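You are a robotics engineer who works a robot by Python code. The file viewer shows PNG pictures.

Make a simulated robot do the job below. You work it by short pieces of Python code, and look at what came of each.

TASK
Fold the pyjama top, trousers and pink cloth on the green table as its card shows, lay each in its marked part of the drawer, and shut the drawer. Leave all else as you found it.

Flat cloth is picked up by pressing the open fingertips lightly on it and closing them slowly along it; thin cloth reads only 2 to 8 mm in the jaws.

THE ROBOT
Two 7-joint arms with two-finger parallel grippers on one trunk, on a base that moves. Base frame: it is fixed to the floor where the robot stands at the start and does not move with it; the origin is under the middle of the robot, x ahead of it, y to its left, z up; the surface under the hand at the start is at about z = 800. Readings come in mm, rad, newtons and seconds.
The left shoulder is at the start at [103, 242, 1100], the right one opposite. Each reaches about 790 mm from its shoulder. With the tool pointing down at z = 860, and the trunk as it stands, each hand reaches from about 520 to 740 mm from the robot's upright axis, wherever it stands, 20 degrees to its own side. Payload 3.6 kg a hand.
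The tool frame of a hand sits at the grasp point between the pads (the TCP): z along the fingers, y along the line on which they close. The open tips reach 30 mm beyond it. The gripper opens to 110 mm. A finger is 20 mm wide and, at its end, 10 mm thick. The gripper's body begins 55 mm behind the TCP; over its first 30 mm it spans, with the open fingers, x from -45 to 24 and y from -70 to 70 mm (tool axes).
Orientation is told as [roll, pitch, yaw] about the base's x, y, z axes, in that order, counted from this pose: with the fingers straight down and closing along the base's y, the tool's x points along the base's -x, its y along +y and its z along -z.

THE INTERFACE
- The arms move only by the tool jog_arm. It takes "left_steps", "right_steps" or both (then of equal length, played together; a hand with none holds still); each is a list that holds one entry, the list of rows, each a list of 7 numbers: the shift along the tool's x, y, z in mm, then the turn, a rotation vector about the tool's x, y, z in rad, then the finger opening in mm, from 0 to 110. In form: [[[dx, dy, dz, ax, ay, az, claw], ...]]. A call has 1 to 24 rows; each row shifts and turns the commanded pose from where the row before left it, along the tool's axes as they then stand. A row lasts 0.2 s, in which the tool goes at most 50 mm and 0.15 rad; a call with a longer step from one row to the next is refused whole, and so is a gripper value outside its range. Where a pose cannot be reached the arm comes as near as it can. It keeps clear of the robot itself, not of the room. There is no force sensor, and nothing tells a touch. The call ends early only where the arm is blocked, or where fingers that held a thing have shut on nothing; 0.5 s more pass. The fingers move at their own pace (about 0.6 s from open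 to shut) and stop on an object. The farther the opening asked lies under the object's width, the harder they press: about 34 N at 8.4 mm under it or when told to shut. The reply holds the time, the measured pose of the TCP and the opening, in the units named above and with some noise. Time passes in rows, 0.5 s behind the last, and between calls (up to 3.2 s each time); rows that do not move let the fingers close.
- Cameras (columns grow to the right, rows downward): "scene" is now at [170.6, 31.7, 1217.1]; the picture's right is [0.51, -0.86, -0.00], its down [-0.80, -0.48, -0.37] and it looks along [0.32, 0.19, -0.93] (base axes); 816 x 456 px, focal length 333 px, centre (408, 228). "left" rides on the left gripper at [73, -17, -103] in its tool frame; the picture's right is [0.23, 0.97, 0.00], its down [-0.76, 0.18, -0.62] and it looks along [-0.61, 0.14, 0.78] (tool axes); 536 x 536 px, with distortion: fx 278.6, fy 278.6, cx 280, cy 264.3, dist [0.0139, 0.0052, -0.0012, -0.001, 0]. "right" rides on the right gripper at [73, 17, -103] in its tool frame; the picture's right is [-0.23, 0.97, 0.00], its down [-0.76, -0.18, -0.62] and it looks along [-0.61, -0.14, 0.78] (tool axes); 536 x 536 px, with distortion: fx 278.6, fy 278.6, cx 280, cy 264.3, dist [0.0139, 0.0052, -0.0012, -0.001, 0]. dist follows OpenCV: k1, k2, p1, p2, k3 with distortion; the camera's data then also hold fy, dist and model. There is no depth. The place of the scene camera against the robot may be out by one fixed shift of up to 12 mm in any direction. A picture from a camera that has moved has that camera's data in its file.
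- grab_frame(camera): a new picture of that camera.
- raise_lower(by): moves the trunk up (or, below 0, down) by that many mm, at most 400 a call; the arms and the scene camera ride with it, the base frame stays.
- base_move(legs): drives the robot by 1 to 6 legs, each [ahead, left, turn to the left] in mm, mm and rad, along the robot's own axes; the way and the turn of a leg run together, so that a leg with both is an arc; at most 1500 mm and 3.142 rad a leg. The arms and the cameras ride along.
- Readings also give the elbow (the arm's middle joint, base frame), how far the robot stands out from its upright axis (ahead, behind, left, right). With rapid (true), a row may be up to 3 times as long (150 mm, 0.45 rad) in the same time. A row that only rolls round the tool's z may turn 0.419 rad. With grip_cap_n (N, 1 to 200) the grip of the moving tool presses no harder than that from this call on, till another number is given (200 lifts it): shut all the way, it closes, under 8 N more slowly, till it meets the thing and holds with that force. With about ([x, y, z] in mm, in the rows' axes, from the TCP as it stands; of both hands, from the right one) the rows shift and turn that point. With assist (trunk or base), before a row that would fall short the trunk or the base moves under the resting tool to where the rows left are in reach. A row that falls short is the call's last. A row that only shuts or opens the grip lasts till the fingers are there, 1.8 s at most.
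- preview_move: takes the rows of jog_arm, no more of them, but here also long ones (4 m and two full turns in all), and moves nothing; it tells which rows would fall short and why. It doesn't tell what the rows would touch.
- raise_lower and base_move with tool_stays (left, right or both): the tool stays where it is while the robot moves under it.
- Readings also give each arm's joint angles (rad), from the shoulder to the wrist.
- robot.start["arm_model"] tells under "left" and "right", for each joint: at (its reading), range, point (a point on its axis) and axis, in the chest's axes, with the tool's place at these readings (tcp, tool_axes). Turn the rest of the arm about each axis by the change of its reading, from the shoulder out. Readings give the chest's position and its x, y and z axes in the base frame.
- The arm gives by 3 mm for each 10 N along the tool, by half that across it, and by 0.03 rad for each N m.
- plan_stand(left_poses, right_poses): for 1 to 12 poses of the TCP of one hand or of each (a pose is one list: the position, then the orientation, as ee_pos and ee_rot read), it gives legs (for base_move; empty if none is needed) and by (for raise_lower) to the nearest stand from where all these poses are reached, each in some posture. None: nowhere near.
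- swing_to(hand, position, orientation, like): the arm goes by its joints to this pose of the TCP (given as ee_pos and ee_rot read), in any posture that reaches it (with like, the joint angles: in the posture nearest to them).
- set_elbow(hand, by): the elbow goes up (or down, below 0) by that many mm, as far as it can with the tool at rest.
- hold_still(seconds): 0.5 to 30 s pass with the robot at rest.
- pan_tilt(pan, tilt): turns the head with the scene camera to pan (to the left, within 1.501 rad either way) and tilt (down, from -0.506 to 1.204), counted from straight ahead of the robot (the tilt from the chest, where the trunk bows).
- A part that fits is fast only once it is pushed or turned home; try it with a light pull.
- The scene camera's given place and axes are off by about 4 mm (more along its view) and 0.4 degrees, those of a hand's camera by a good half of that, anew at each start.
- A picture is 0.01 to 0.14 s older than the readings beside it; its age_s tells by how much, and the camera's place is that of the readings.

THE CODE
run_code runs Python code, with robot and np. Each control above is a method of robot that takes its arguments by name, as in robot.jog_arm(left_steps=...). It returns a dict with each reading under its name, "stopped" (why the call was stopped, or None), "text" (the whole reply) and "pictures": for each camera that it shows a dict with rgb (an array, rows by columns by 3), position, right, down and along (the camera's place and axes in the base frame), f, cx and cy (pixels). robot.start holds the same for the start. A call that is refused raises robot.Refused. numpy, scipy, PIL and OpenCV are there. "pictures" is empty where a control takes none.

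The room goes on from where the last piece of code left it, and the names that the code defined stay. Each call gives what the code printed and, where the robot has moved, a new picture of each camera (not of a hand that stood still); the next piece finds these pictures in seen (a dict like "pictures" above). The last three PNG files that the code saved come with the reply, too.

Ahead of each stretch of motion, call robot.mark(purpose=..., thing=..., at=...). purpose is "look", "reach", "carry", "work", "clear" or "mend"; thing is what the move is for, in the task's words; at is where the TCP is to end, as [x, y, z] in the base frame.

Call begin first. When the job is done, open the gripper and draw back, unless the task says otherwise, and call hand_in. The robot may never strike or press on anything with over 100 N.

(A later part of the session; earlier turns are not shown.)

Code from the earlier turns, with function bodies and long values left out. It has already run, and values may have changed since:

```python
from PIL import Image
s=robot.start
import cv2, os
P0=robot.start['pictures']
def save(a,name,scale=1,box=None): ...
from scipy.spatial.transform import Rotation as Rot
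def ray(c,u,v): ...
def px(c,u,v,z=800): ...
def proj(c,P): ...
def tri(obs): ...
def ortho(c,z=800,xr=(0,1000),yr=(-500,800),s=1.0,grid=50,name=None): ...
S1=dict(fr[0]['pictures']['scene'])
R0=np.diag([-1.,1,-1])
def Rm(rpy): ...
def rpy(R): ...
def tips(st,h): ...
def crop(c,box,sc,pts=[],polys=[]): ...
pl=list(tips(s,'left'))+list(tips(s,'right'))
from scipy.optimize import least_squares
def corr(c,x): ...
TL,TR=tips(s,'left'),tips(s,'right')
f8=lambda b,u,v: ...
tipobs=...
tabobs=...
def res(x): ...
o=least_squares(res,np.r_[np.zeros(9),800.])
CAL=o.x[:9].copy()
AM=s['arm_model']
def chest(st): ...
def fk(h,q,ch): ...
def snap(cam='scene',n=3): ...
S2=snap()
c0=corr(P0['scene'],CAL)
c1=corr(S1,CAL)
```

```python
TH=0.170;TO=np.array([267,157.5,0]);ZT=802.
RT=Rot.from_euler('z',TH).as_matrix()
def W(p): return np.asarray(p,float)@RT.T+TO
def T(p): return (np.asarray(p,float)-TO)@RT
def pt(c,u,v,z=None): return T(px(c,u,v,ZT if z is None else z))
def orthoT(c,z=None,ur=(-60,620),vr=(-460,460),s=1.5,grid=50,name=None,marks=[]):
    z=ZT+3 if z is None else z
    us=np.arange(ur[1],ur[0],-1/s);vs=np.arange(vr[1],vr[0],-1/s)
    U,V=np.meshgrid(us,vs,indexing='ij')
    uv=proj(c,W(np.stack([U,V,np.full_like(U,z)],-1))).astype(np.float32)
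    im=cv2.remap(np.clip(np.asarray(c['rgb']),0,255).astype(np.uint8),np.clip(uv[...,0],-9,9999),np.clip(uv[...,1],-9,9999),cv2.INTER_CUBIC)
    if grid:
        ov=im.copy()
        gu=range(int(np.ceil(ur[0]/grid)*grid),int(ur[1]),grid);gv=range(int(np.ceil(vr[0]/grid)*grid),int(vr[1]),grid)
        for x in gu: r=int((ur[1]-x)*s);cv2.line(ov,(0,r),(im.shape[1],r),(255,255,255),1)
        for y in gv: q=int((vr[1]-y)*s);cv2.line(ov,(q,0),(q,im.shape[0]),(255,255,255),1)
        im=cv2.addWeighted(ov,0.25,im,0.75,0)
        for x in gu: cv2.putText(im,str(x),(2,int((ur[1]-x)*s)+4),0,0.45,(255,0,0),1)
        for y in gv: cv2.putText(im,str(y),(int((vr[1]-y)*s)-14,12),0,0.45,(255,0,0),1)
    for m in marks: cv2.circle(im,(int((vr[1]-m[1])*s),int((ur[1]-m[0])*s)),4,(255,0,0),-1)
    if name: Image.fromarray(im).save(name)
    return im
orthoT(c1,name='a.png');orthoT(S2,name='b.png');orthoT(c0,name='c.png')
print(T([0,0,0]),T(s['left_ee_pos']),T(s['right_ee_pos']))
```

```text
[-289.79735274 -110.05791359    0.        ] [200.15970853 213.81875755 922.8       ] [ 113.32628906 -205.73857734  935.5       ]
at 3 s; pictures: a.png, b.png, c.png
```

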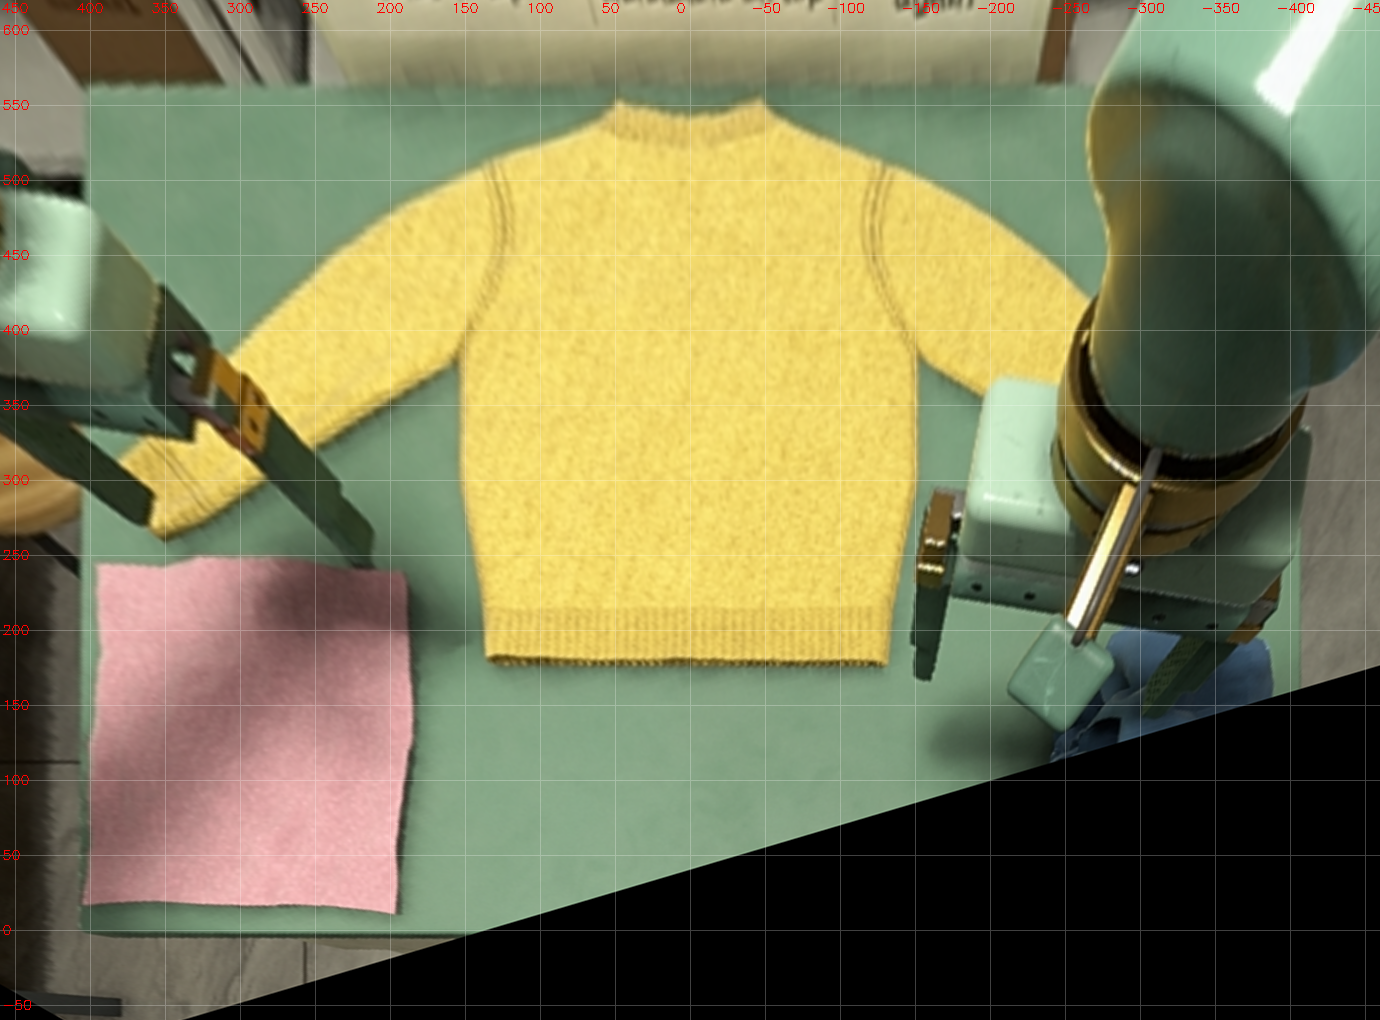

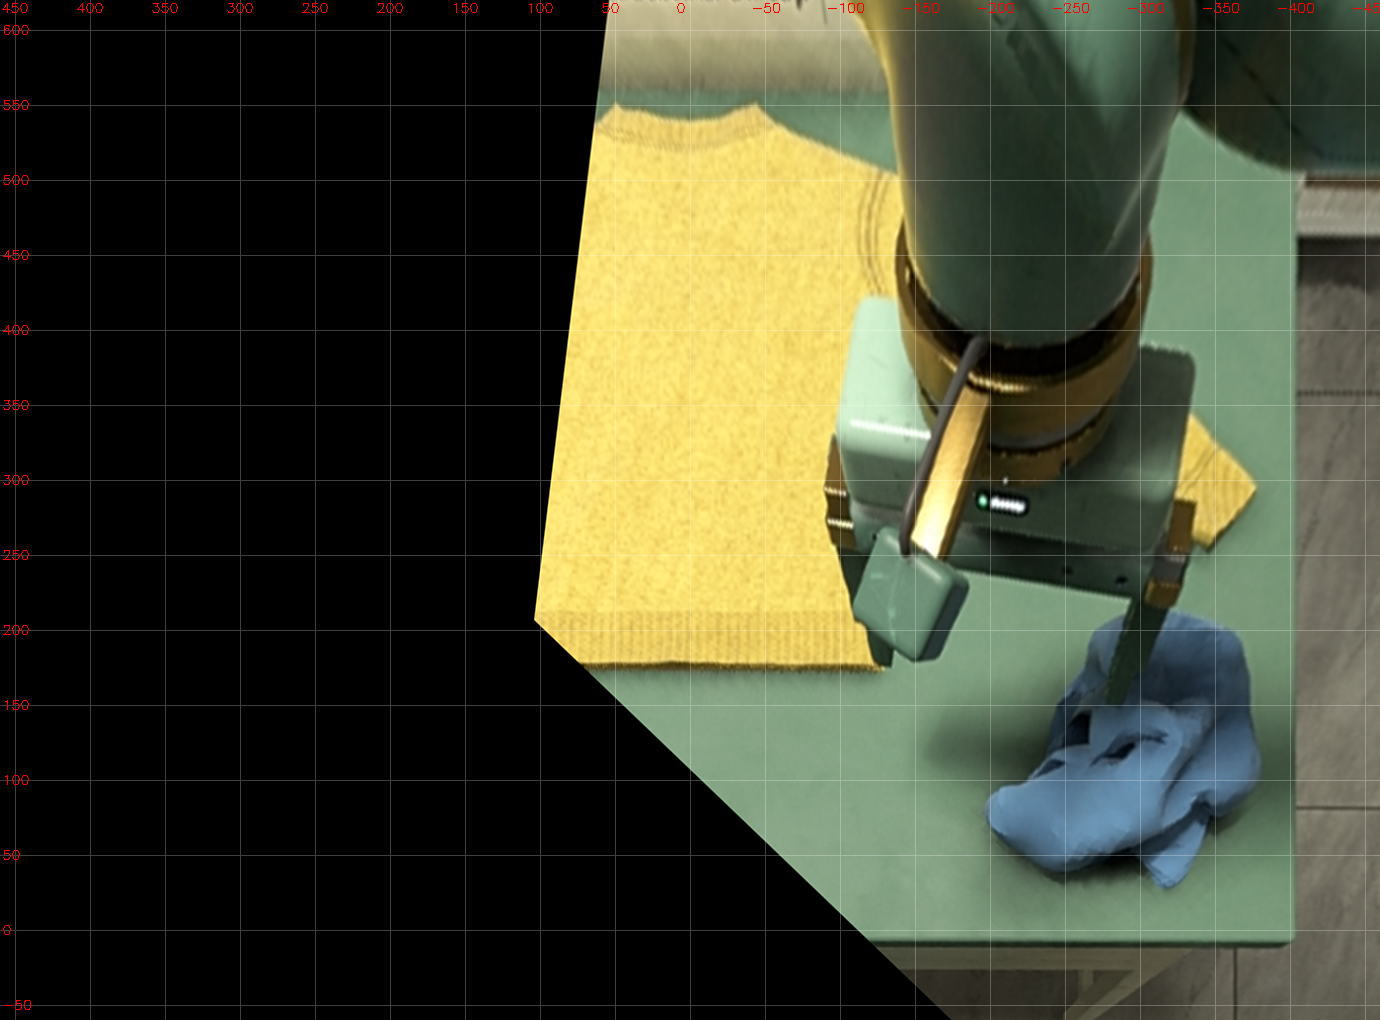

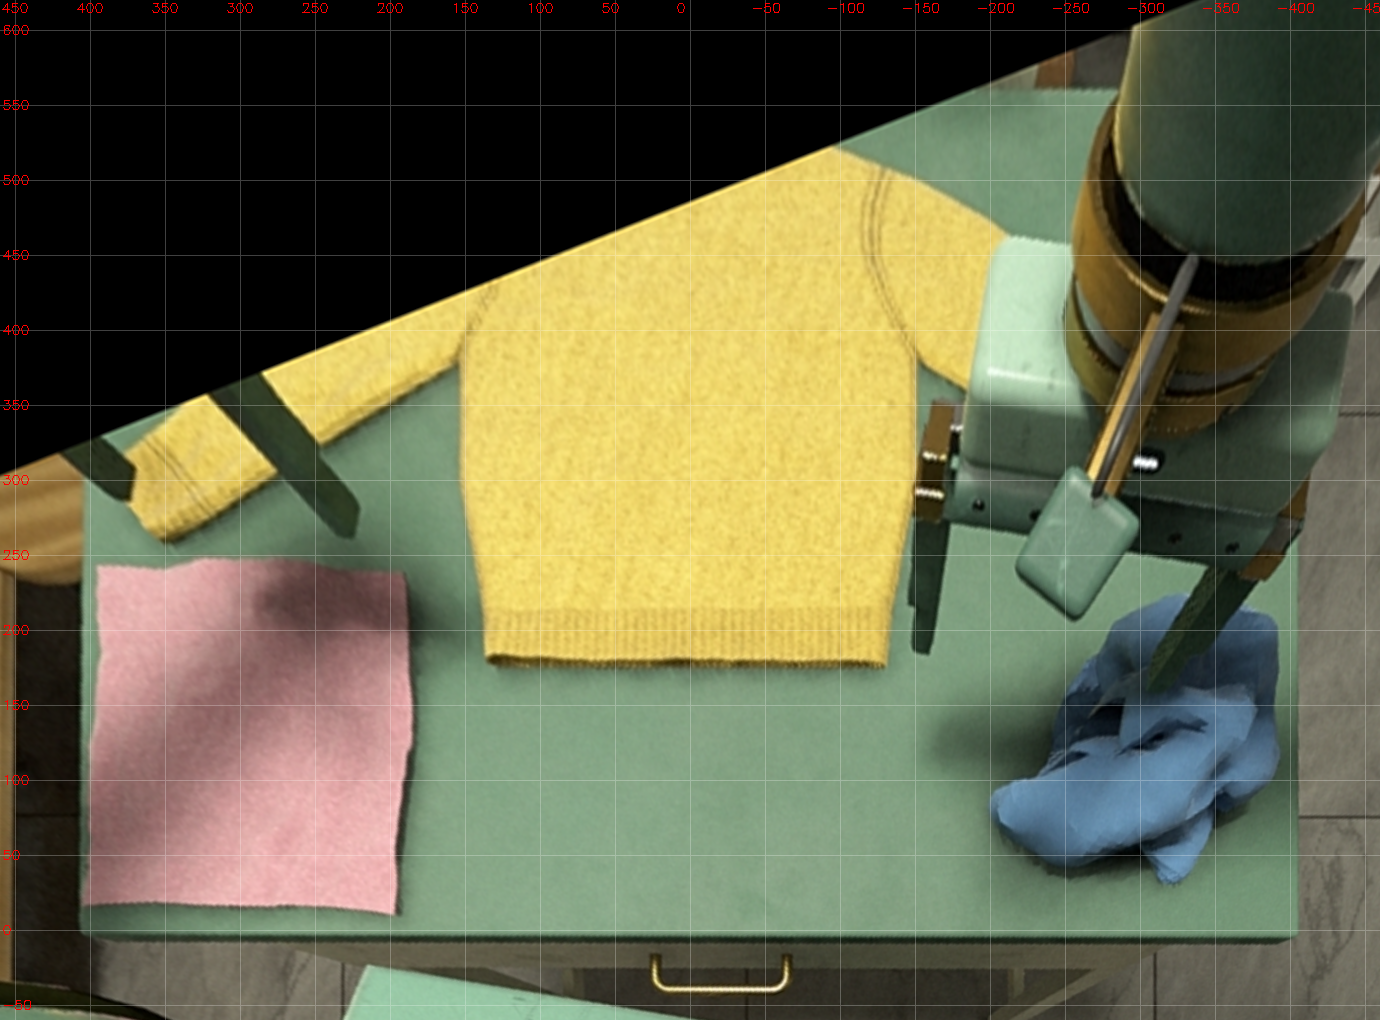

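```python
robot.mark(purpose="look",thing="pink cloth and the floor to the left",at=s['left_ee_pos'])
st=robot.pan_tilt(pan=1.4,tilt=0.95)
S3=snap();save(S3,'a.png',2)
```

```text
at 5 s; pictures: scene, a.png
```

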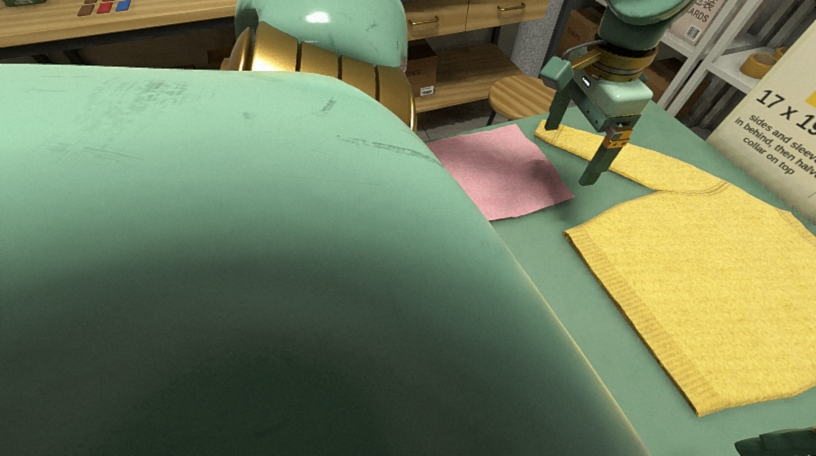

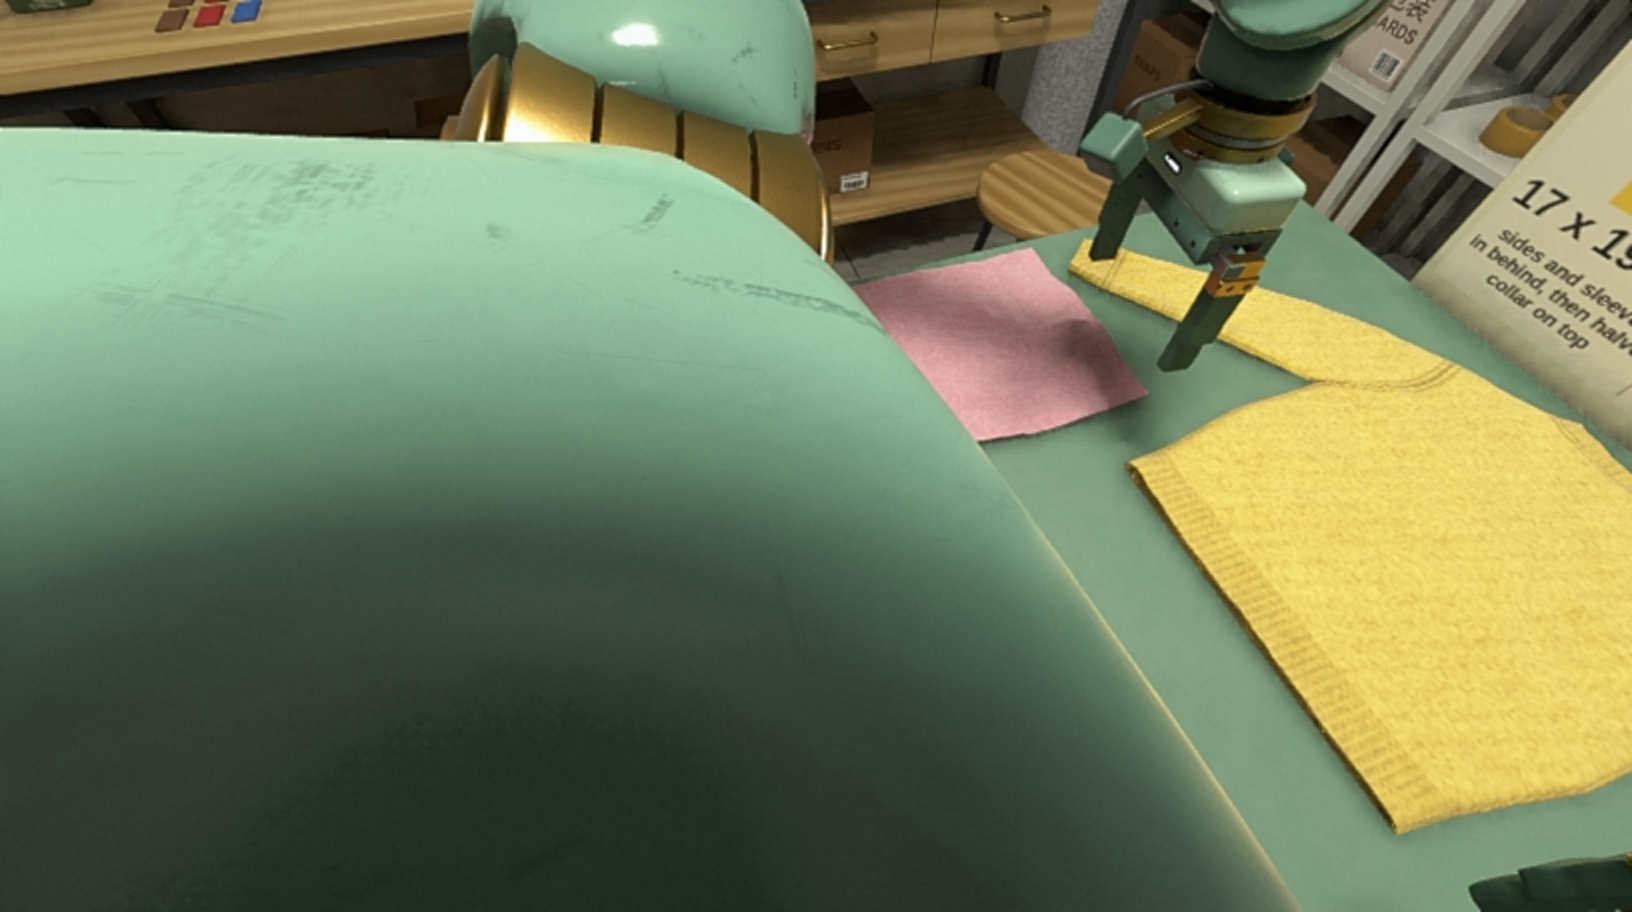

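```python
for ob in([(c0,105,59),(c1,94,284),(S3,427,91)],[(c1,27,224),(S3,424,22)],[(c1,138,166),(S3,511,8)]):
    p,e=tri(ob);print(p.round(),T(p).round(),e)
for z in(150,250): print('shelf edge',pt(S3,420,111,z).round(),pt(S3,490,98,z).round())
print('bench',pt(S3,0,45,850).round(),pt(S3,230,18,850).round())
print('stool',pt(S3,488,97,450).round(),pt(S3,525,95,450).round())
# card top corners
for ob in([(c1,336,56),(S3,816,20)],):pass
for u in(570,600,640):
    for uv in((336,56),(588,72)):
        d=ray(c1,*uv);o=T(c1['position']);d=d@RT;print(u,(o+d*(u-o[0])/d[0]).round())
def ik(h,p,R,q0,ch,it=60):
    q=np.array(q0,float);rg=np.array(AM[h]['range']);mid=rg.mean(1)
    for k in range(it):
        pp,RR,pts,ax=fk(h,q,ch)
        e=np.r_[p-pp,200*Rot.from_matrix(R@RR.T).as_rotvec()]
        if np.linalg.norm(e)<0.5: break
        J=np.vstack([np.cross(ax,pp-pts).T,200*ax.T])
        w=np.clip(np.minimum(q-rg[:,0],rg[:,1]-q)/0.4,0.05,1)
        Jw=J*w;dq=w*(Jw.T@np.linalg.solve(Jw@Jw.T+100*np.eye(6),e))
        dq*=min(1,0.25/np.abs(dq).max());q=np.clip(q+dq,rg[:,0]+.02,rg[:,1]-.02)
    return q,np.linalg.norm(e),pts
ch=chest(s)
for h in('left','right'):
    q=np.array(s[h+'_joint angles'])
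    for q4 in(0.035,0.3,0.6,2.5):
        q[3]=q4;_,_,pts,_=fk(h,q,ch);print(h,q4,np.linalg.norm(pts[5]-pts[1]).round())
```

```text
[ 465. 1498.  304.] [ 422. 1288.  304.] [array([ 0.1, -0.3]), array([-0. ,  0.1]), array([-0.2,  0.1])]
[ 420. 1411.  652.] [ 363. 1209.  652.] [array([0.3, 0.2]), array([-0. , -0.3])]
[ 813. 1532.  632.] [ 771. 1262.  632.] [array([0.8, 1. ]), array([ 0.1, -1.3])]
shelf edge [ 416. 1353.  150.] [ 821. 1337.  150.]
shelf edge [ 365. 1222.  250.] [ 732. 1208.  250.]
bench [-770.  980.  850.] [-267.  953.  850.]
stool [550. 958. 450.] [697. 922. 450.]
570 [ 570.  227. 1127.]
570 [ 570. -228. 1128.]
600 [ 600.  242. 1121.]
600 [ 600. -234. 1122.]
640 [ 640.  263. 1113.]
640 [ 640. -241. 1114.]
left 0.035 601.0
left 0.3 602.0
left 0.6 590.0
left 2.5 246.0
right 0.035 601.0
right 0.3 602.0
right 0.6 591.0
right 2.5 246.0
at 5 s; pictures: none, as the robot has not moved
```

```python
from scipy.spatial.transform import Slerp
from scipy.interpolate import PchipInterpolator
D=np.deg2rad
H=('left','right')
def ori(yaw=0,lu=0,lv=0):
    "yaw (deg, table frame); body leans toward +u by lu and +v by lv (deg)"
    return RT@Rot.from_rotvec([-D(lv),D(lu),0]).as_matrix()@Rot.from_euler('z',D(yaw)).as_matrix()@R0
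def pose(u,v,h,yaw=0,lu=0,lv=0):
    "fingertip centre at table coords, h above the table -> TCP pose"
    R=ori(yaw,lu,lv);return W([u,v,ZT+h])-30*R[:,2],R
CMD={};OPEN={}
def sync(r=None,hs=H):
    r=r or st
    for h in hs: CMD[h]=(np.array(r[h+'_ee_pos'],float),Rm(r[h+'_ee_rot']))
sync(st)
for h in H: OPEN[h]=110.
def rows_for(h,seq,start=None):
    p,R=start or CMD[h];rows=[]
    for (p2,R2),o in seq:
        rows.append([float(x) for x in np.r_[R.T@(p2-p),Rot.from_matrix(R.T@R2).as_rotvec(),np.clip(o,0,110)]]);p,R=p2,R2
    return rows
def path(h,keys,ease=True,start=None,o0=None):
    "keys: (pose or None, opening or None, n rows); smooth curve through them"
    p,R=start or CMD[h];o=OPEN[h] if o0 is None else o0
    ts=[0];ps=[p];Rs=[R];os_=[o]
    for P,oo,n in keys:
        ts.append(ts[-1]+n);ps.append(ps[-1] if P is None else P[0]);Rs.append(Rs[-1] if P is None else P[1]);os_.append(os_[-1] if oo is None else oo)
    t=np.arange(1,ts[-1]+1)
    pT=T(np.array(ps))
    pp=W(PchipInterpolator(ts,pT)(t)) if ease and len(ts)>2 else W(np.array([np.interp(t,ts,pT[:,i]) for i in range(3)]).T)
    RR=Slerp(ts,Rot.from_matrix(np.array(Rs)))(t).as_matrix();oo=np.interp(t,ts,os_)
    return [((pp[i],RR[i]),oo[i]) for i in range(len(t))]
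def tipT(r,h):
    R=Rm(r[h+'_ee_rot']);return T(np.array(r[h+'_ee_pos'])+30*R[:,2])-[0,0,ZT]
def report(r,hs=H):
    for h in hs:
        e=(np.array(r[h+'_ee_pos'])-CMD[h][0])@RT;er=Rot.from_matrix(Rm(r[h+'_ee_rot'])@CMD[h][1].T).as_rotvec()@RT
        print(h,'tip',tipT(r,h).round(1),'open',r[h+'_opening'],'err',e.round(1),er.round(3),'q',np.round(r[h+'_joint angles'],2),'elb',T(r[h+'_elbow']).round())
    if r['stopped']: print('STOPPED',r['stopped'])
    ex=[l for l in r['text'].split('\n') if not l.startswith(('left_','right_','time','trunk t','robot x','stands','chest','head'))]
    if ex: print(ex)
def chk(rows):
    a=np.array(rows);return np.linalg.norm(a[:,:3],axis=1).max().round(1),np.linalg.norm(a[:,3:6],axis=1).max().round(3),len(a)
def prev(L=None,R=None):
    kw={}
    for h,sq in(('left',L),('right',R)):
        if sq:
            print(h,chk(rows_for(h,sq)))
            k=int(np.ceil(len(sq)/24));sq2=sq[::-1][::k][::-1];kw[h+'_steps']=[rows_for(h,sq2)]
    r=robot.preview_move(**kw);print(r['text']);return r
LOG=[]
def go(L=None,R=None,quiet=False,**opt):
    global st
    sq={h:x for h,x in(('left',L),('right',R)) if x}
    n=max(len(x) for x in sq.values())
    for h in sq: sq[h]=list(sq[h])+[sq[h][-1]]*(n-len(sq[h]))
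    for h in sq:
        c=chk(rows_for(h,sq[h]));lim=3 if opt.get('rapid') else 1
        assert c[0]<=49.9*lim and c[1]<=0.1495*lim,(h,c)
    for i in range(0,n,24):
        kw={h+'_steps':[rows_for(h,x[i:i+24])] for h,x in sq.items()}
        st=robot.jog_arm(**kw,**opt);LOG.append(st)
        for h,x in sq.items(): CMD[h],OPEN[h]=x[i:i+24][-1]
        if st['stopped']: break
    if not quiet or st['stopped']: report(st,list(sq))
    return st
def mark(purpose,thing,P): robot.mark(purpose=purpose,thing=thing,at=[float(x) for x in (P[0] if isinstance(P,tuple) else P)])
Rz=lambda a:Rot.from_euler('z',a).as_matrix()
PL=(np.array([330,105,950.]),Rz(-np.pi/2)@R0);PR=(np.array([330,-70,950.]),Rz(np.pi/2)@R0)
L=path('left',[(PL,45,13)]);R_=path('right',[(PR,45,13)])
r=prev(L,R_);print(r.keys())
```

```text
left (np.float64(24.2), np.float64(0.121), 13)
right (np.float64(7.3), np.float64(0.121), 13)
right hand would fall short: row 11, 12, 13 (row 11: joint 7 at its end (1 is at the shoulder); short by 6.0 mm and 0.105 rad; another posture of the arm reaches the last pose; with assist the robot looks for a place from which the rows are in reach)
dict_keys(['stopped', 'text', 'right hand would fall short', 'pictures'])
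at 5 s; pictures: scene
```

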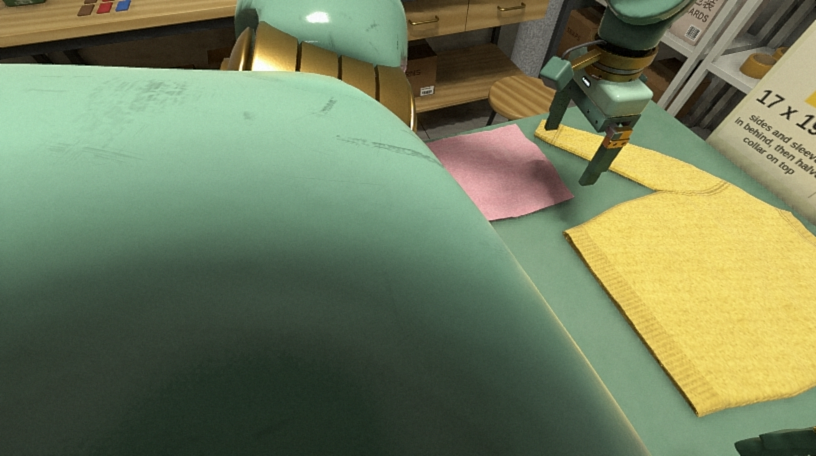

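```python
def standT(r=None):
    r=r or st;x,y,a=r['robot x, y, heading'];p=T([x,y,0]);return np.array([p[0],p[1],np.rad2deg(a-TH)])
def leg(u,v,hd,r=None):
    r=r or st;x,y,a=r['robot x, y, heading'];g=W([u,v,0]);d=(Rz(-a)@(g-[x,y,0]))[:2];t=TH+D(hd)-a
    V=np.eye(2) if abs(t)<1e-6 else np.array([[np.sin(t),-(1-np.cos(t))],[1-np.cos(t),np.sin(t)]])/t
    al=np.linalg.solve(V,d);return [float(al[0]),float(al[1]),float(t)]
print(leg(-310,150,15))
mark("reach","pink cloth",pose(222,368,100))
st=robot.base_move(legs=[leg(-310,150,15)]);print(st['text']);sync()
st=robot.pan_tilt(pan=0.1,tilt=1.1)
print(standT())
S=snap();orthoT(S,name='a.png')
```

```text
[-6.00103890954386, 265.151857318955, 0.4307993877991494]
time: 7.8
left_ee_pos: [154.6, 796.1, 922.9]
left_ee_rot: [-0.007, 0.0, 0.436]
left_opening: 109.9
left_joint angles: [-0.168, 2.016, 0.19, 2.047, 2.243, -1.388, 0.946]
left_elbow: [-116.9, 800.0, 1217.1]
right_ee_pos: [323.0, 402.4, 935.9]
right_ee_rot: [0.0, 0.008, 0.431]
right_opening: 109.9
right_joint angles: [1.881, 0.333, -1.564, 1.974, -2.098, 1.909, -2.107]
right_elbow: [439.8, 135.8, 1123.0]
trunk travel left (down, up): [-217.0, 546.0]
robot x, y, heading: [-64.2, 249.7, 0.441]
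stands out: [490.0, 300.0, 600.0, 370.0]
chest position: [13.3, 286.5, 1104.0]
chest axes: [[0.8811, 0.4121, -0.2319], [-0.4238, 0.9058, -0.0006], [0.2098, 0.0988, 0.9727]]
head pan, tilt: [1.401, 0.949]
[-310.82706222  146.90410952   15.52715625]
at 10 s; pictures: scene, right, left, a.png
```

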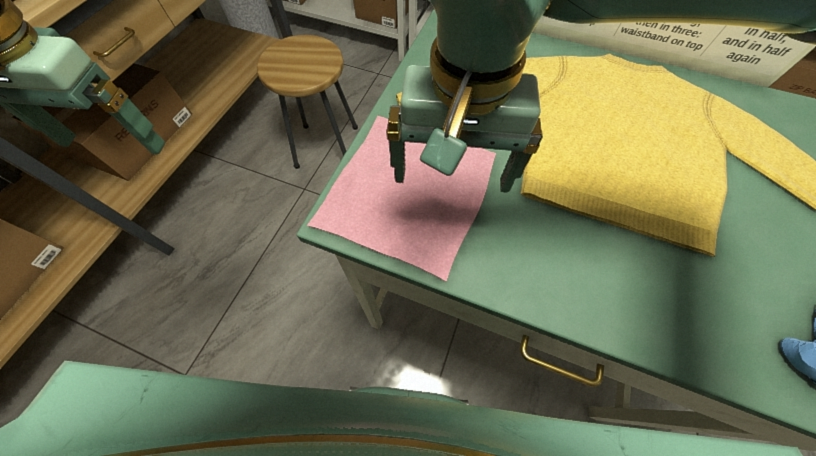

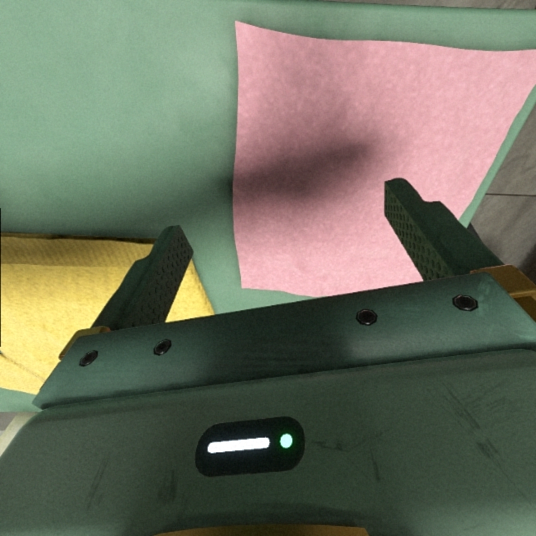

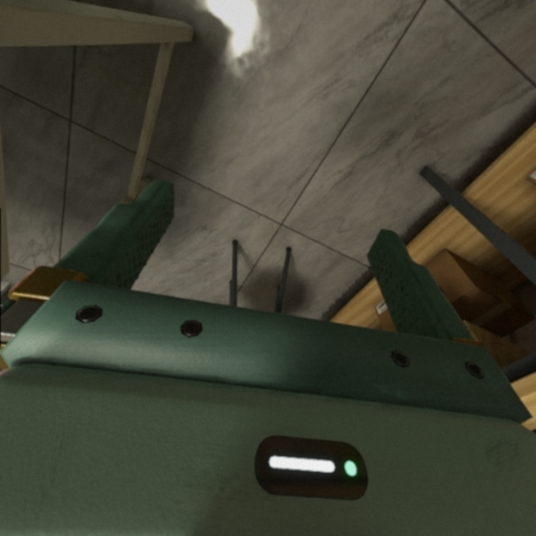

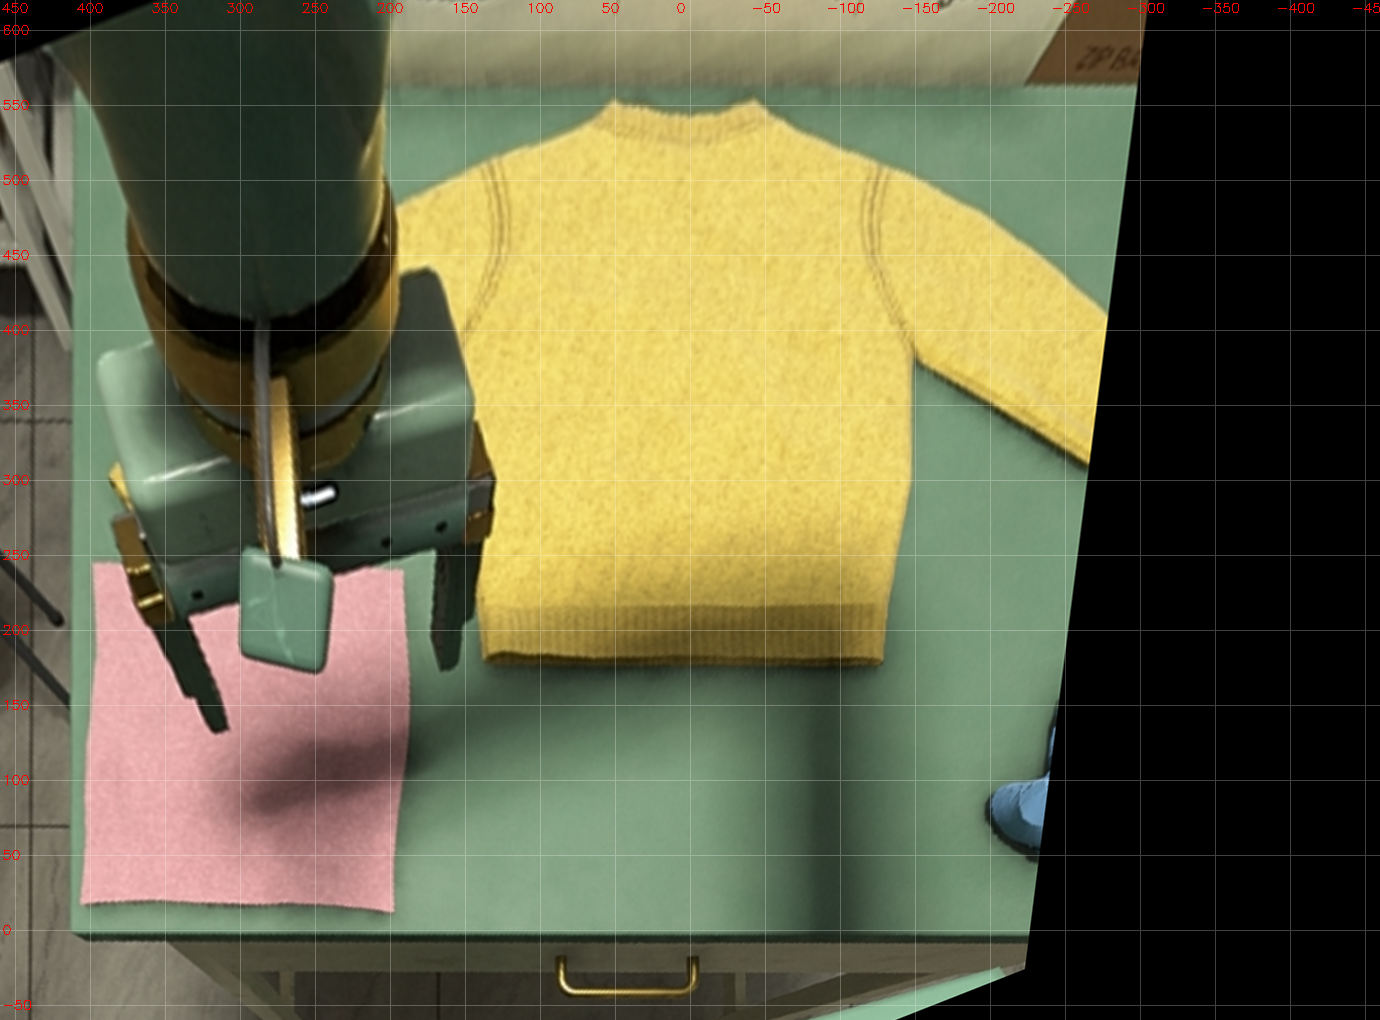

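```python
CR=snap('right');orthoT(CR,z=803,ur=(-30,300),vr=(50,450),s=2.5,name='a.png')
for ob in([(CR,235.5,21),(S,447,281),(c0,236,180.5)],[(CR,241.5,287.5),(S,495.5,153.5),(P0['left'],247.7,207.5)],[(CR,235.5,21),(c1,191,430)]):
    p,e=tri(ob);print(T(p).round(1),e)
L=path('left',[(pose(40,378,60),44,9),(pose(40,378,0),44,3),(pose(40,300,95,0,0,-20),0,5),(pose(40,215,15,0,0,-40),0,5)])
R_=path('right',[(pose(222,378,60),44,9),(pose(222,378,0),44,3),(pose(222,300,95,0,0,-20),0,5),(pose(222,215,15,0,0,-40),0,5)])
r=prev(L,R_)
```

```text
[ 13.2 198.1 799. ] [array([-2.7,  1. ]), array([-1.5,  0.4]), array([ 0.2, -0.4])]
[236.8 190.5 808.2] [array([-1.5, -0.4]), array([ 0.7, -0.2]), array([ 3., -0.])]
[ 12.5 200.  799.3] [array([ 0.1, -0.3]), array([ 0.1, -0.1])]
left (np.float64(51.5), np.float64(0.07), 22)
right (np.float64(36.7), np.float64(0.07), 22)
left hand would fall short: row 13, 14, 15, 16, 17, 18, 19, 20, 21, 22 (row 13: joint 1, 2 at its end (1 is at the shoulder); short by 7.0 mm and 0.052 rad; the last pose is in reach with the trunk moved by -100.0 mm; with assist the robot looks for a place from which the rows are in reach)
at 10 s; pictures: scene, a.png
```

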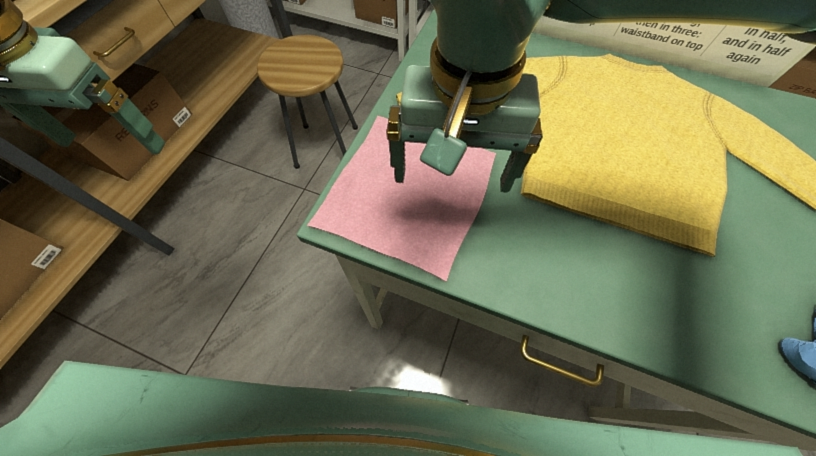

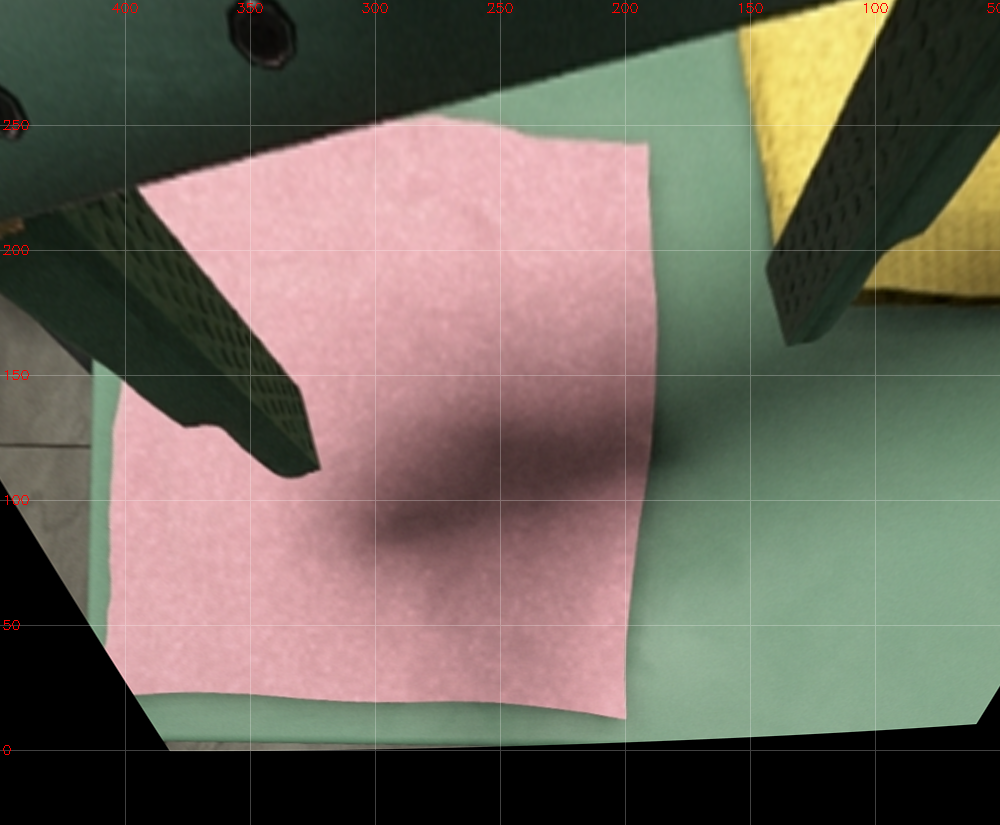

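```python
def rod(a,t):
    K=np.array([[0,-a[2],a[1]],[a[2],0,-a[0]],[-a[1],a[0],0]]);return np.eye(3)+np.sin(t)*K+(1-np.cos(t))*K@K
MA={h:(np.array(AM[h]['axis'])/np.linalg.norm(AM[h]['axis'],axis=1)[:,None],np.array(AM[h]['point']),np.array(AM[h]['at']),np.array(AM[h]['tcp']),Rot.from_matrix(np.array(AM[h]['tool_axes']).T).as_matrix(),np.array(AM[h]['range'])) for h in H}
def fk(h,q,ch):
    ax,P,at,tcp,ta,_=MA[h];R=ch[1].copy();t=ch[0].copy();pts=np.zeros((7,3));axs=np.zeros((7,3))
    for i in range(7):
        pts[i]=R@P[i]+t;axs[i]=R@ax[i];R=R@rod(ax[i],q[i]-at[i]);t=pts[i]-R@P[i]
    return R@tcp+t,R@ta,pts,axs
def chest(r):
    return np.array(r['chest position'],float),Rot.from_matrix(np.array(r['chest axes']).T).as_matrix()
rng=np.random.default_rng(0)
def sols(h,P,ch,n=60):
    rg=MA[h][5];out=[]
    for i in range(n):
        q,e,pts=ik(h,P[0],P[1],rng.uniform(rg[:,0],rg[:,1]),ch,it=80)
        if e<1: out.append((q,pts))
    return out
def margin(h,q): rg=MA[h][5];return np.minimum(q-rg[:,0],rg[:,1]-q)
ch=chest(st)
for h,P in(('left',pose(40,378,60)),('right',pose(222,378,60))):
    print(h)
    for q,pts in sorted(sols(h,P,ch),key=lambda x:(np.sign(x[0][5]),x[1][3][2])): print(q.round(2),T(pts[3]).round(),margin(h,q).min().round(2))
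```

```text
left
[ 1.2   0.55 -0.98  2.24  2.56 -2.84  2.47] [-81. 608. 955.] 0.02
[ 1.2   0.55 -0.98  2.24  2.56 -2.84  2.47] [-81. 608. 955.] 0.02
[ 1.22  0.56 -1.    2.24  2.51 -2.77  2.41] [-81. 611. 960.] 0.09
[ 1.44  0.65 -1.24  2.24  2.25 -2.3   2.09] [ -75.  635. 1015.] 0.28
[ 1.96  0.67 -1.81  2.24  2.09 -1.66  1.79] [ -68.  641. 1134.] 0.28
[ 2.01  0.66 -1.85  2.24  2.08 -1.61  1.76] [ -68.  639. 1145.] 0.28
[-1.05  2.5   1.2   2.24  2.07 -1.51  1.72] [ -67.  634. 1165.] 0.06
[-0.96  2.54  1.09  2.24  2.07 -1.4   1.67] [ -67.  625. 1188.] 0.03
[-0.96  2.54  1.09  2.24  2.07 -1.4   1.67] [ -67.  625. 1188.] 0.03
[-0.94  2.55  1.07  2.24  2.07 -1.38  1.66] [ -67.  624. 1192.] 0.02
[-0.94  2.55  1.07  2.24  2.07 -1.38  1.66] [ -67.  624. 1192.] 0.02
[ 2.62  0.25 -2.54  2.24  2.22 -0.74  1.27] [ -69.  526. 1305.] 0.02
[ 2.62  0.24 -2.55  2.24  2.22 -0.74  1.27] [ -69.  525. 1306.] 0.02
[ 1.29  0.6  -1.08  2.24 -2.84  2.57 -2.96] [-79. 621. 979.] 0.02
[ 1.3   0.6  -1.08  2.24 -2.84  2.57 -2.96] [-79. 621. 979.] 0.02
[ 1.71  0.69 -1.54  2.24 -2.27  1.94 -2.5 ] [ -71.  645. 1077.] 0.28
[-0.94  2.55  1.08  2.24 -1.86  1.38 -2.26] [ -66.  624. 1192.] 0.02
[-0.94  2.55  1.07  2.24 -1.85  1.38 -2.26] [ -67.  624. 1192.] 0.02
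[-0.94  2.55  1.07  2.24 -1.85  1.38 -2.26] [ -67.  624. 1193.] 0.02
[ 2.44  0.44 -2.33  2.24 -1.61  1.05 -2.21] [ -67.  583. 1256.] 0.23
[ 2.61  0.25 -2.54  2.24 -1.31  0.75 -2.25] [ -69.  527. 1305.] 0.03
right
[ 1.38 -0.38 -0.66  0.85  1.48 -2.51  2.06] [  77.  140. 1004.] 0.02
[ 1.38 -0.38 -0.66  0.85  1.48 -2.51  2.06] [  77.  140. 1004.] 0.02
[ 1.38 -0.38 -0.66  0.85  1.48 -2.51  2.06] [  77.  140. 1004.] 0.02
[ 1.38 -0.38 -0.66  0.84  1.48 -2.51  2.06] [  77.  140. 1004.] 0.02
[ 1.38 -0.38 -0.66  0.84  1.48 -2.51  2.06] [  77.  140. 1004.] 0.02
[ 1.38 -0.38 -0.66  0.84  1.48 -2.51  2.06] [  77.  140. 1004.] 0.02
[ 1.38 -0.38 -0.66  0.84  1.48 -2.51  2.06] [  77.  140. 1004.] 0.02
[ 1.38 -0.38 -0.66  0.84  1.48 -2.51  2.06] [  77.  140. 1004.] 0.02
[ 1.38 -0.38 -0.66  0.84  1.48 -2.51  2.06] [  77.  140. 1004.] 0.02
[ 1.42 -0.34 -0.79  0.85  1.58 -2.44  2.07] [  87.  132. 1011.] 0.06
[ 1.86 -0.21 -1.77  0.85  2.29 -1.75  1.84] [ 119.  109. 1111.] 0.19
[ 2.03 -0.27 -2.14  0.85  2.62 -1.52  1.67] [ 105.  122. 1150.] 0.13
[ 2.1  -0.33 -2.33  0.84  2.81 -1.43  1.57] [  94.  132. 1165.] 0.05
[ 2.11 -0.34 -2.36  0.85  2.84 -1.41  1.55] [  92.  134. 1167.] 0.02
[ 1.41 -0.35 -0.75  0.85  2.78  2.46 -2.98] [  84.  134. 1009.] 0.02
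[ 1.41 -0.35 -0.75  0.85  2.78  2.46 -2.98] [  84.  134. 1009.] 0.02
[ 1.41 -0.35 -0.75  0.85  2.79  2.46 -2.98] [  84.  134. 1009.] 0.02
[ 1.41 -0.35 -0.76  0.85  2.81  2.45 -2.97] [  85.  134. 1010.] 0.03
[ 1.57 -0.24 -1.15  0.85 -2.84  2.19 -2.66] [ 109.  114. 1042.] 0.02
[ 1.57 -0.24 -1.15  0.85 -2.84  2.19 -2.66] [ 109.  114. 1042.] 0.02
[ 1.57 -0.24 -1.15  0.84 -2.84  2.19 -2.66] [ 109.  115. 1042.] 0.02
[ 1.57 -0.24 -1.15  0.84 -2.84  2.19 -2.66] [ 109.  115. 1042.] 0.02
[ 1.87 -0.21 -1.78  0.85 -1.91  1.74 -2.37] [ 118.  109. 1112.] 0.19
[ 2.06 -0.29 -2.21  0.85 -1.32  1.48 -2.36] [ 102.  125. 1156.] 0.11
[ 2.13 -0.36 -2.42  0.85 -1.02  1.39 -2.41] [  88.  137. 1172.] 0.04
[ 2.15 -0.38 -2.48  0.85 -0.93  1.37 -2.43] [  83.  142. 1175.] 0.02
at 10 s; pictures: none, as the robot has not moved
```

```python
qg,e,_=ik('left',*pose(40,381,70),[1.7,0.69,-1.54,2.24,2.15,-1.95,1.9],ch);print(qg.round(2),e)
q0=np.array(st['left_joint angles'])
for t in np.linspace(0,1,9):
    p,R,pts,_=fk('left',q0+(qg-q0)*t,ch);print((T(p+30*R[:,2])-[0,0,ZT]).round(),R[:,2].round(2),T(pts[3]).round())
mark("reach","pink cloth, far left corner",pose(222,378,45))
go(R=path('right',[(pose(222,378,45),44,7)]))
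```

```text
[ 1.74  0.7  -1.53  2.24  2.17 -1.96  1.91] 0.38547720734005503
[ -3. 648.  92.] [ 0.   -0.01 -1.  ] [-269.  698. 1217.]
[-31. 654.  78.] [ 0.04 -0.08 -1.  ] [-312.  708. 1179.]
[-40. 633.  57.] [ 0.08 -0.18 -0.98] [-330.  714. 1131.]
[-31. 592.  39.] [ 0.1  -0.29 -0.95] [-323.  716. 1081.]
[-11. 539.  31.] [ 0.09 -0.36 -0.93] [-292.  715. 1040.]
[  9. 483.  35.] [ 0.06 -0.39 -0.92] [-242.  708. 1017.]
[ 24. 433.  45.] [ 0.01 -0.34 -0.94] [-183.  696. 1016.]
[ 32. 397.  58.] [-0.02 -0.21 -0.98] [-123.  676. 1039.]
[ 40. 381.  70.] [ 0. -0. -1.] [ -73.  648. 1084.]
right tip [222.1 377.4  45.3] open 44.4 err [ 0.1 -0.6  0.3] [ 0.002  0.002 -0.004] q [ 1.79 -0.2  -1.68  0.85 -2.07  1.78 -2.38] elb [ 121.  107. 1092.]
["right joints allow a turn about the tool's z of: [5.585, -0.524]"]
at 12 s; pictures: scene, right
```

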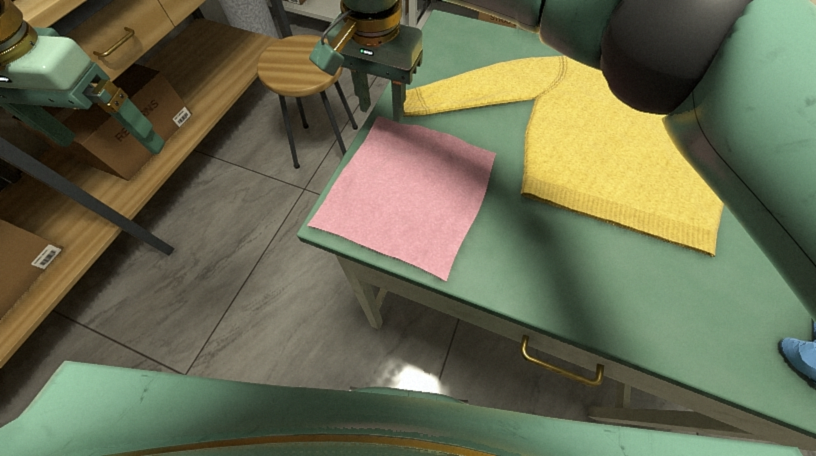

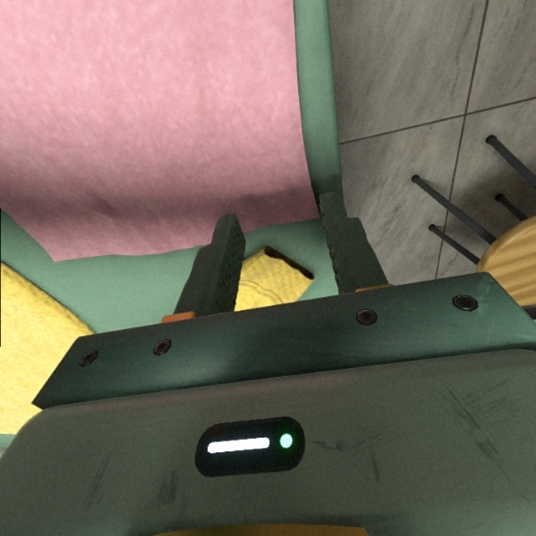

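```python
def swing(h,P,like=None):
    global st
    kw=dict(hand=h,position=[float(x) for x in P[0]],orientation=[float(x) for x in rpy(P[1])])
    if like is not None: kw['like']=[float(x) for x in like]
    st=robot.swing_to(**kw);CMD[h]=P;report(st,[h]);return st
mark("reach","pink cloth, near left corner",pose(38,381,95))
swing('left',pose(38,381,95),qg)
CL=snap('left');CR2=snap('right')
Image.fromarray(np.hstack([orthoT(c,z=803,ur=(-30,300),vr=(150,450),s=2.5) for c in(CL,CR2)])).save('a.png')
```

```text
left tip [ 38.6 381.5  94.5] open 109.9 err [ 0.6  0.5 -0.5] [0.    0.    0.001] q [ 1.78  0.7  -1.48  2.25  2.27 -2.01  1.95] elb [ -72.  648. 1096.]
at 16 s; pictures: scene, left, a.png
```

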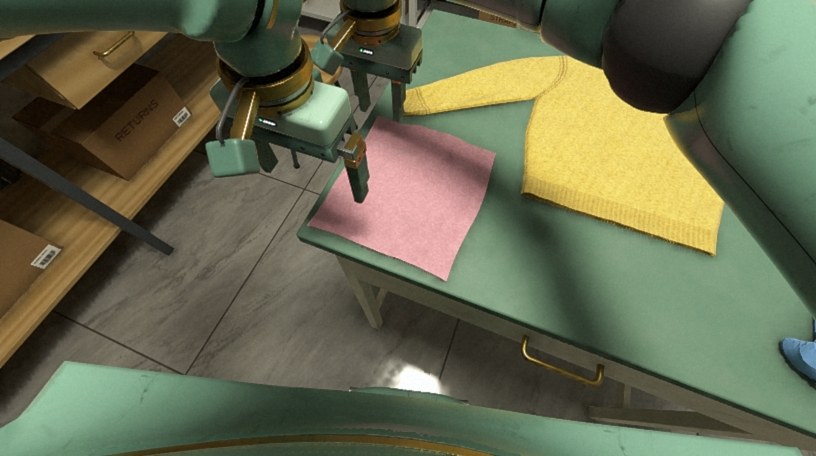

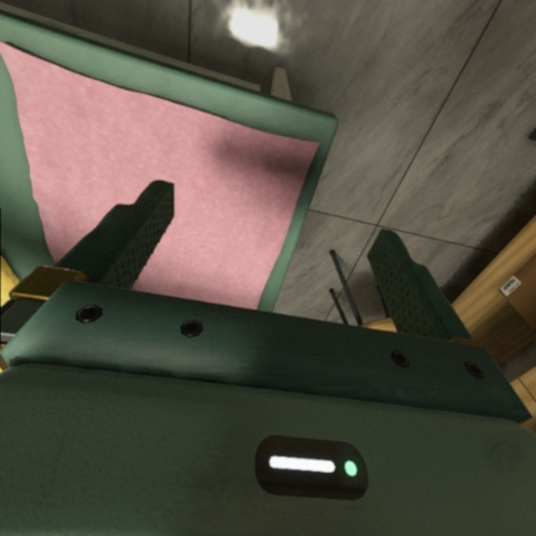

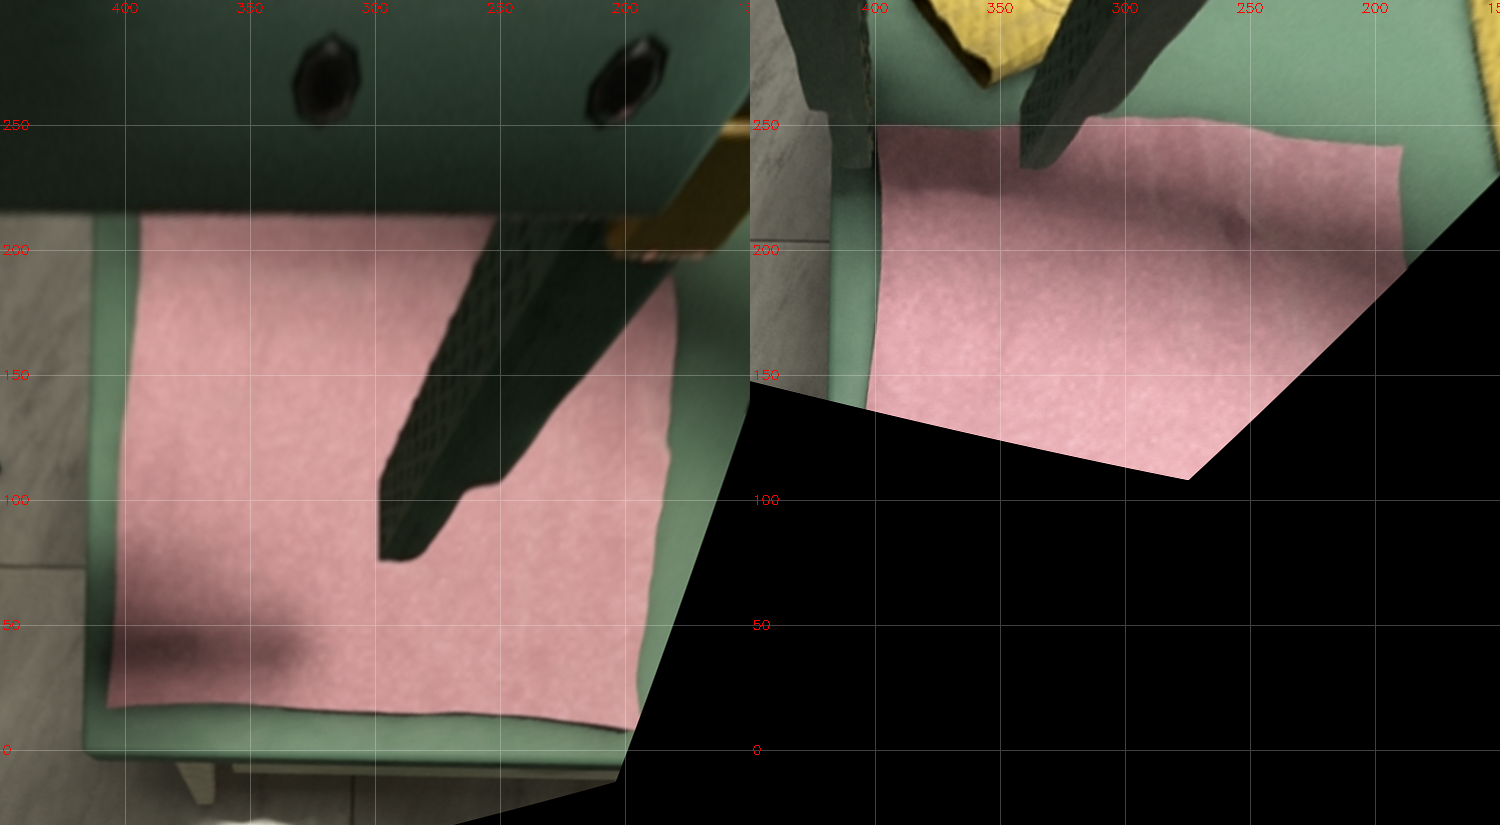

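```python
mark("reach","pink cloth, left corners",pose(35,383,0))
go(L=path('left',[(pose(35,383,15),38,4),(pose(35,383,0),38,3)]),R=path('right',[(pose(230,381,15),38,4),(pose(230,381,0),38,3)]))
```

```text
left tip [ 35.4 382.9   2.8] open 37.7 err [ 0.3 -0.1  2.8] [-0.002 -0.005  0.003] q [ 1.53  0.71 -1.55  2.23  1.92 -1.91  1.87] elb [ -84.  647. 1031.]
right tip [230.1 380.1   3.5] open 38.5 err [ 0.1 -1.   3.5] [ 0.002 -0.    -0.006] q [ 1.7  -0.25 -1.7   0.72 -2.07  1.71 -2.42] elb [ 110.  120. 1066.]
["left joints allow a turn about the tool's z of: [5.236, -1.222]", "right joints allow a turn about the tool's z of: [5.585, -0.524]"]
at 17 s; pictures: scene, right, left
```

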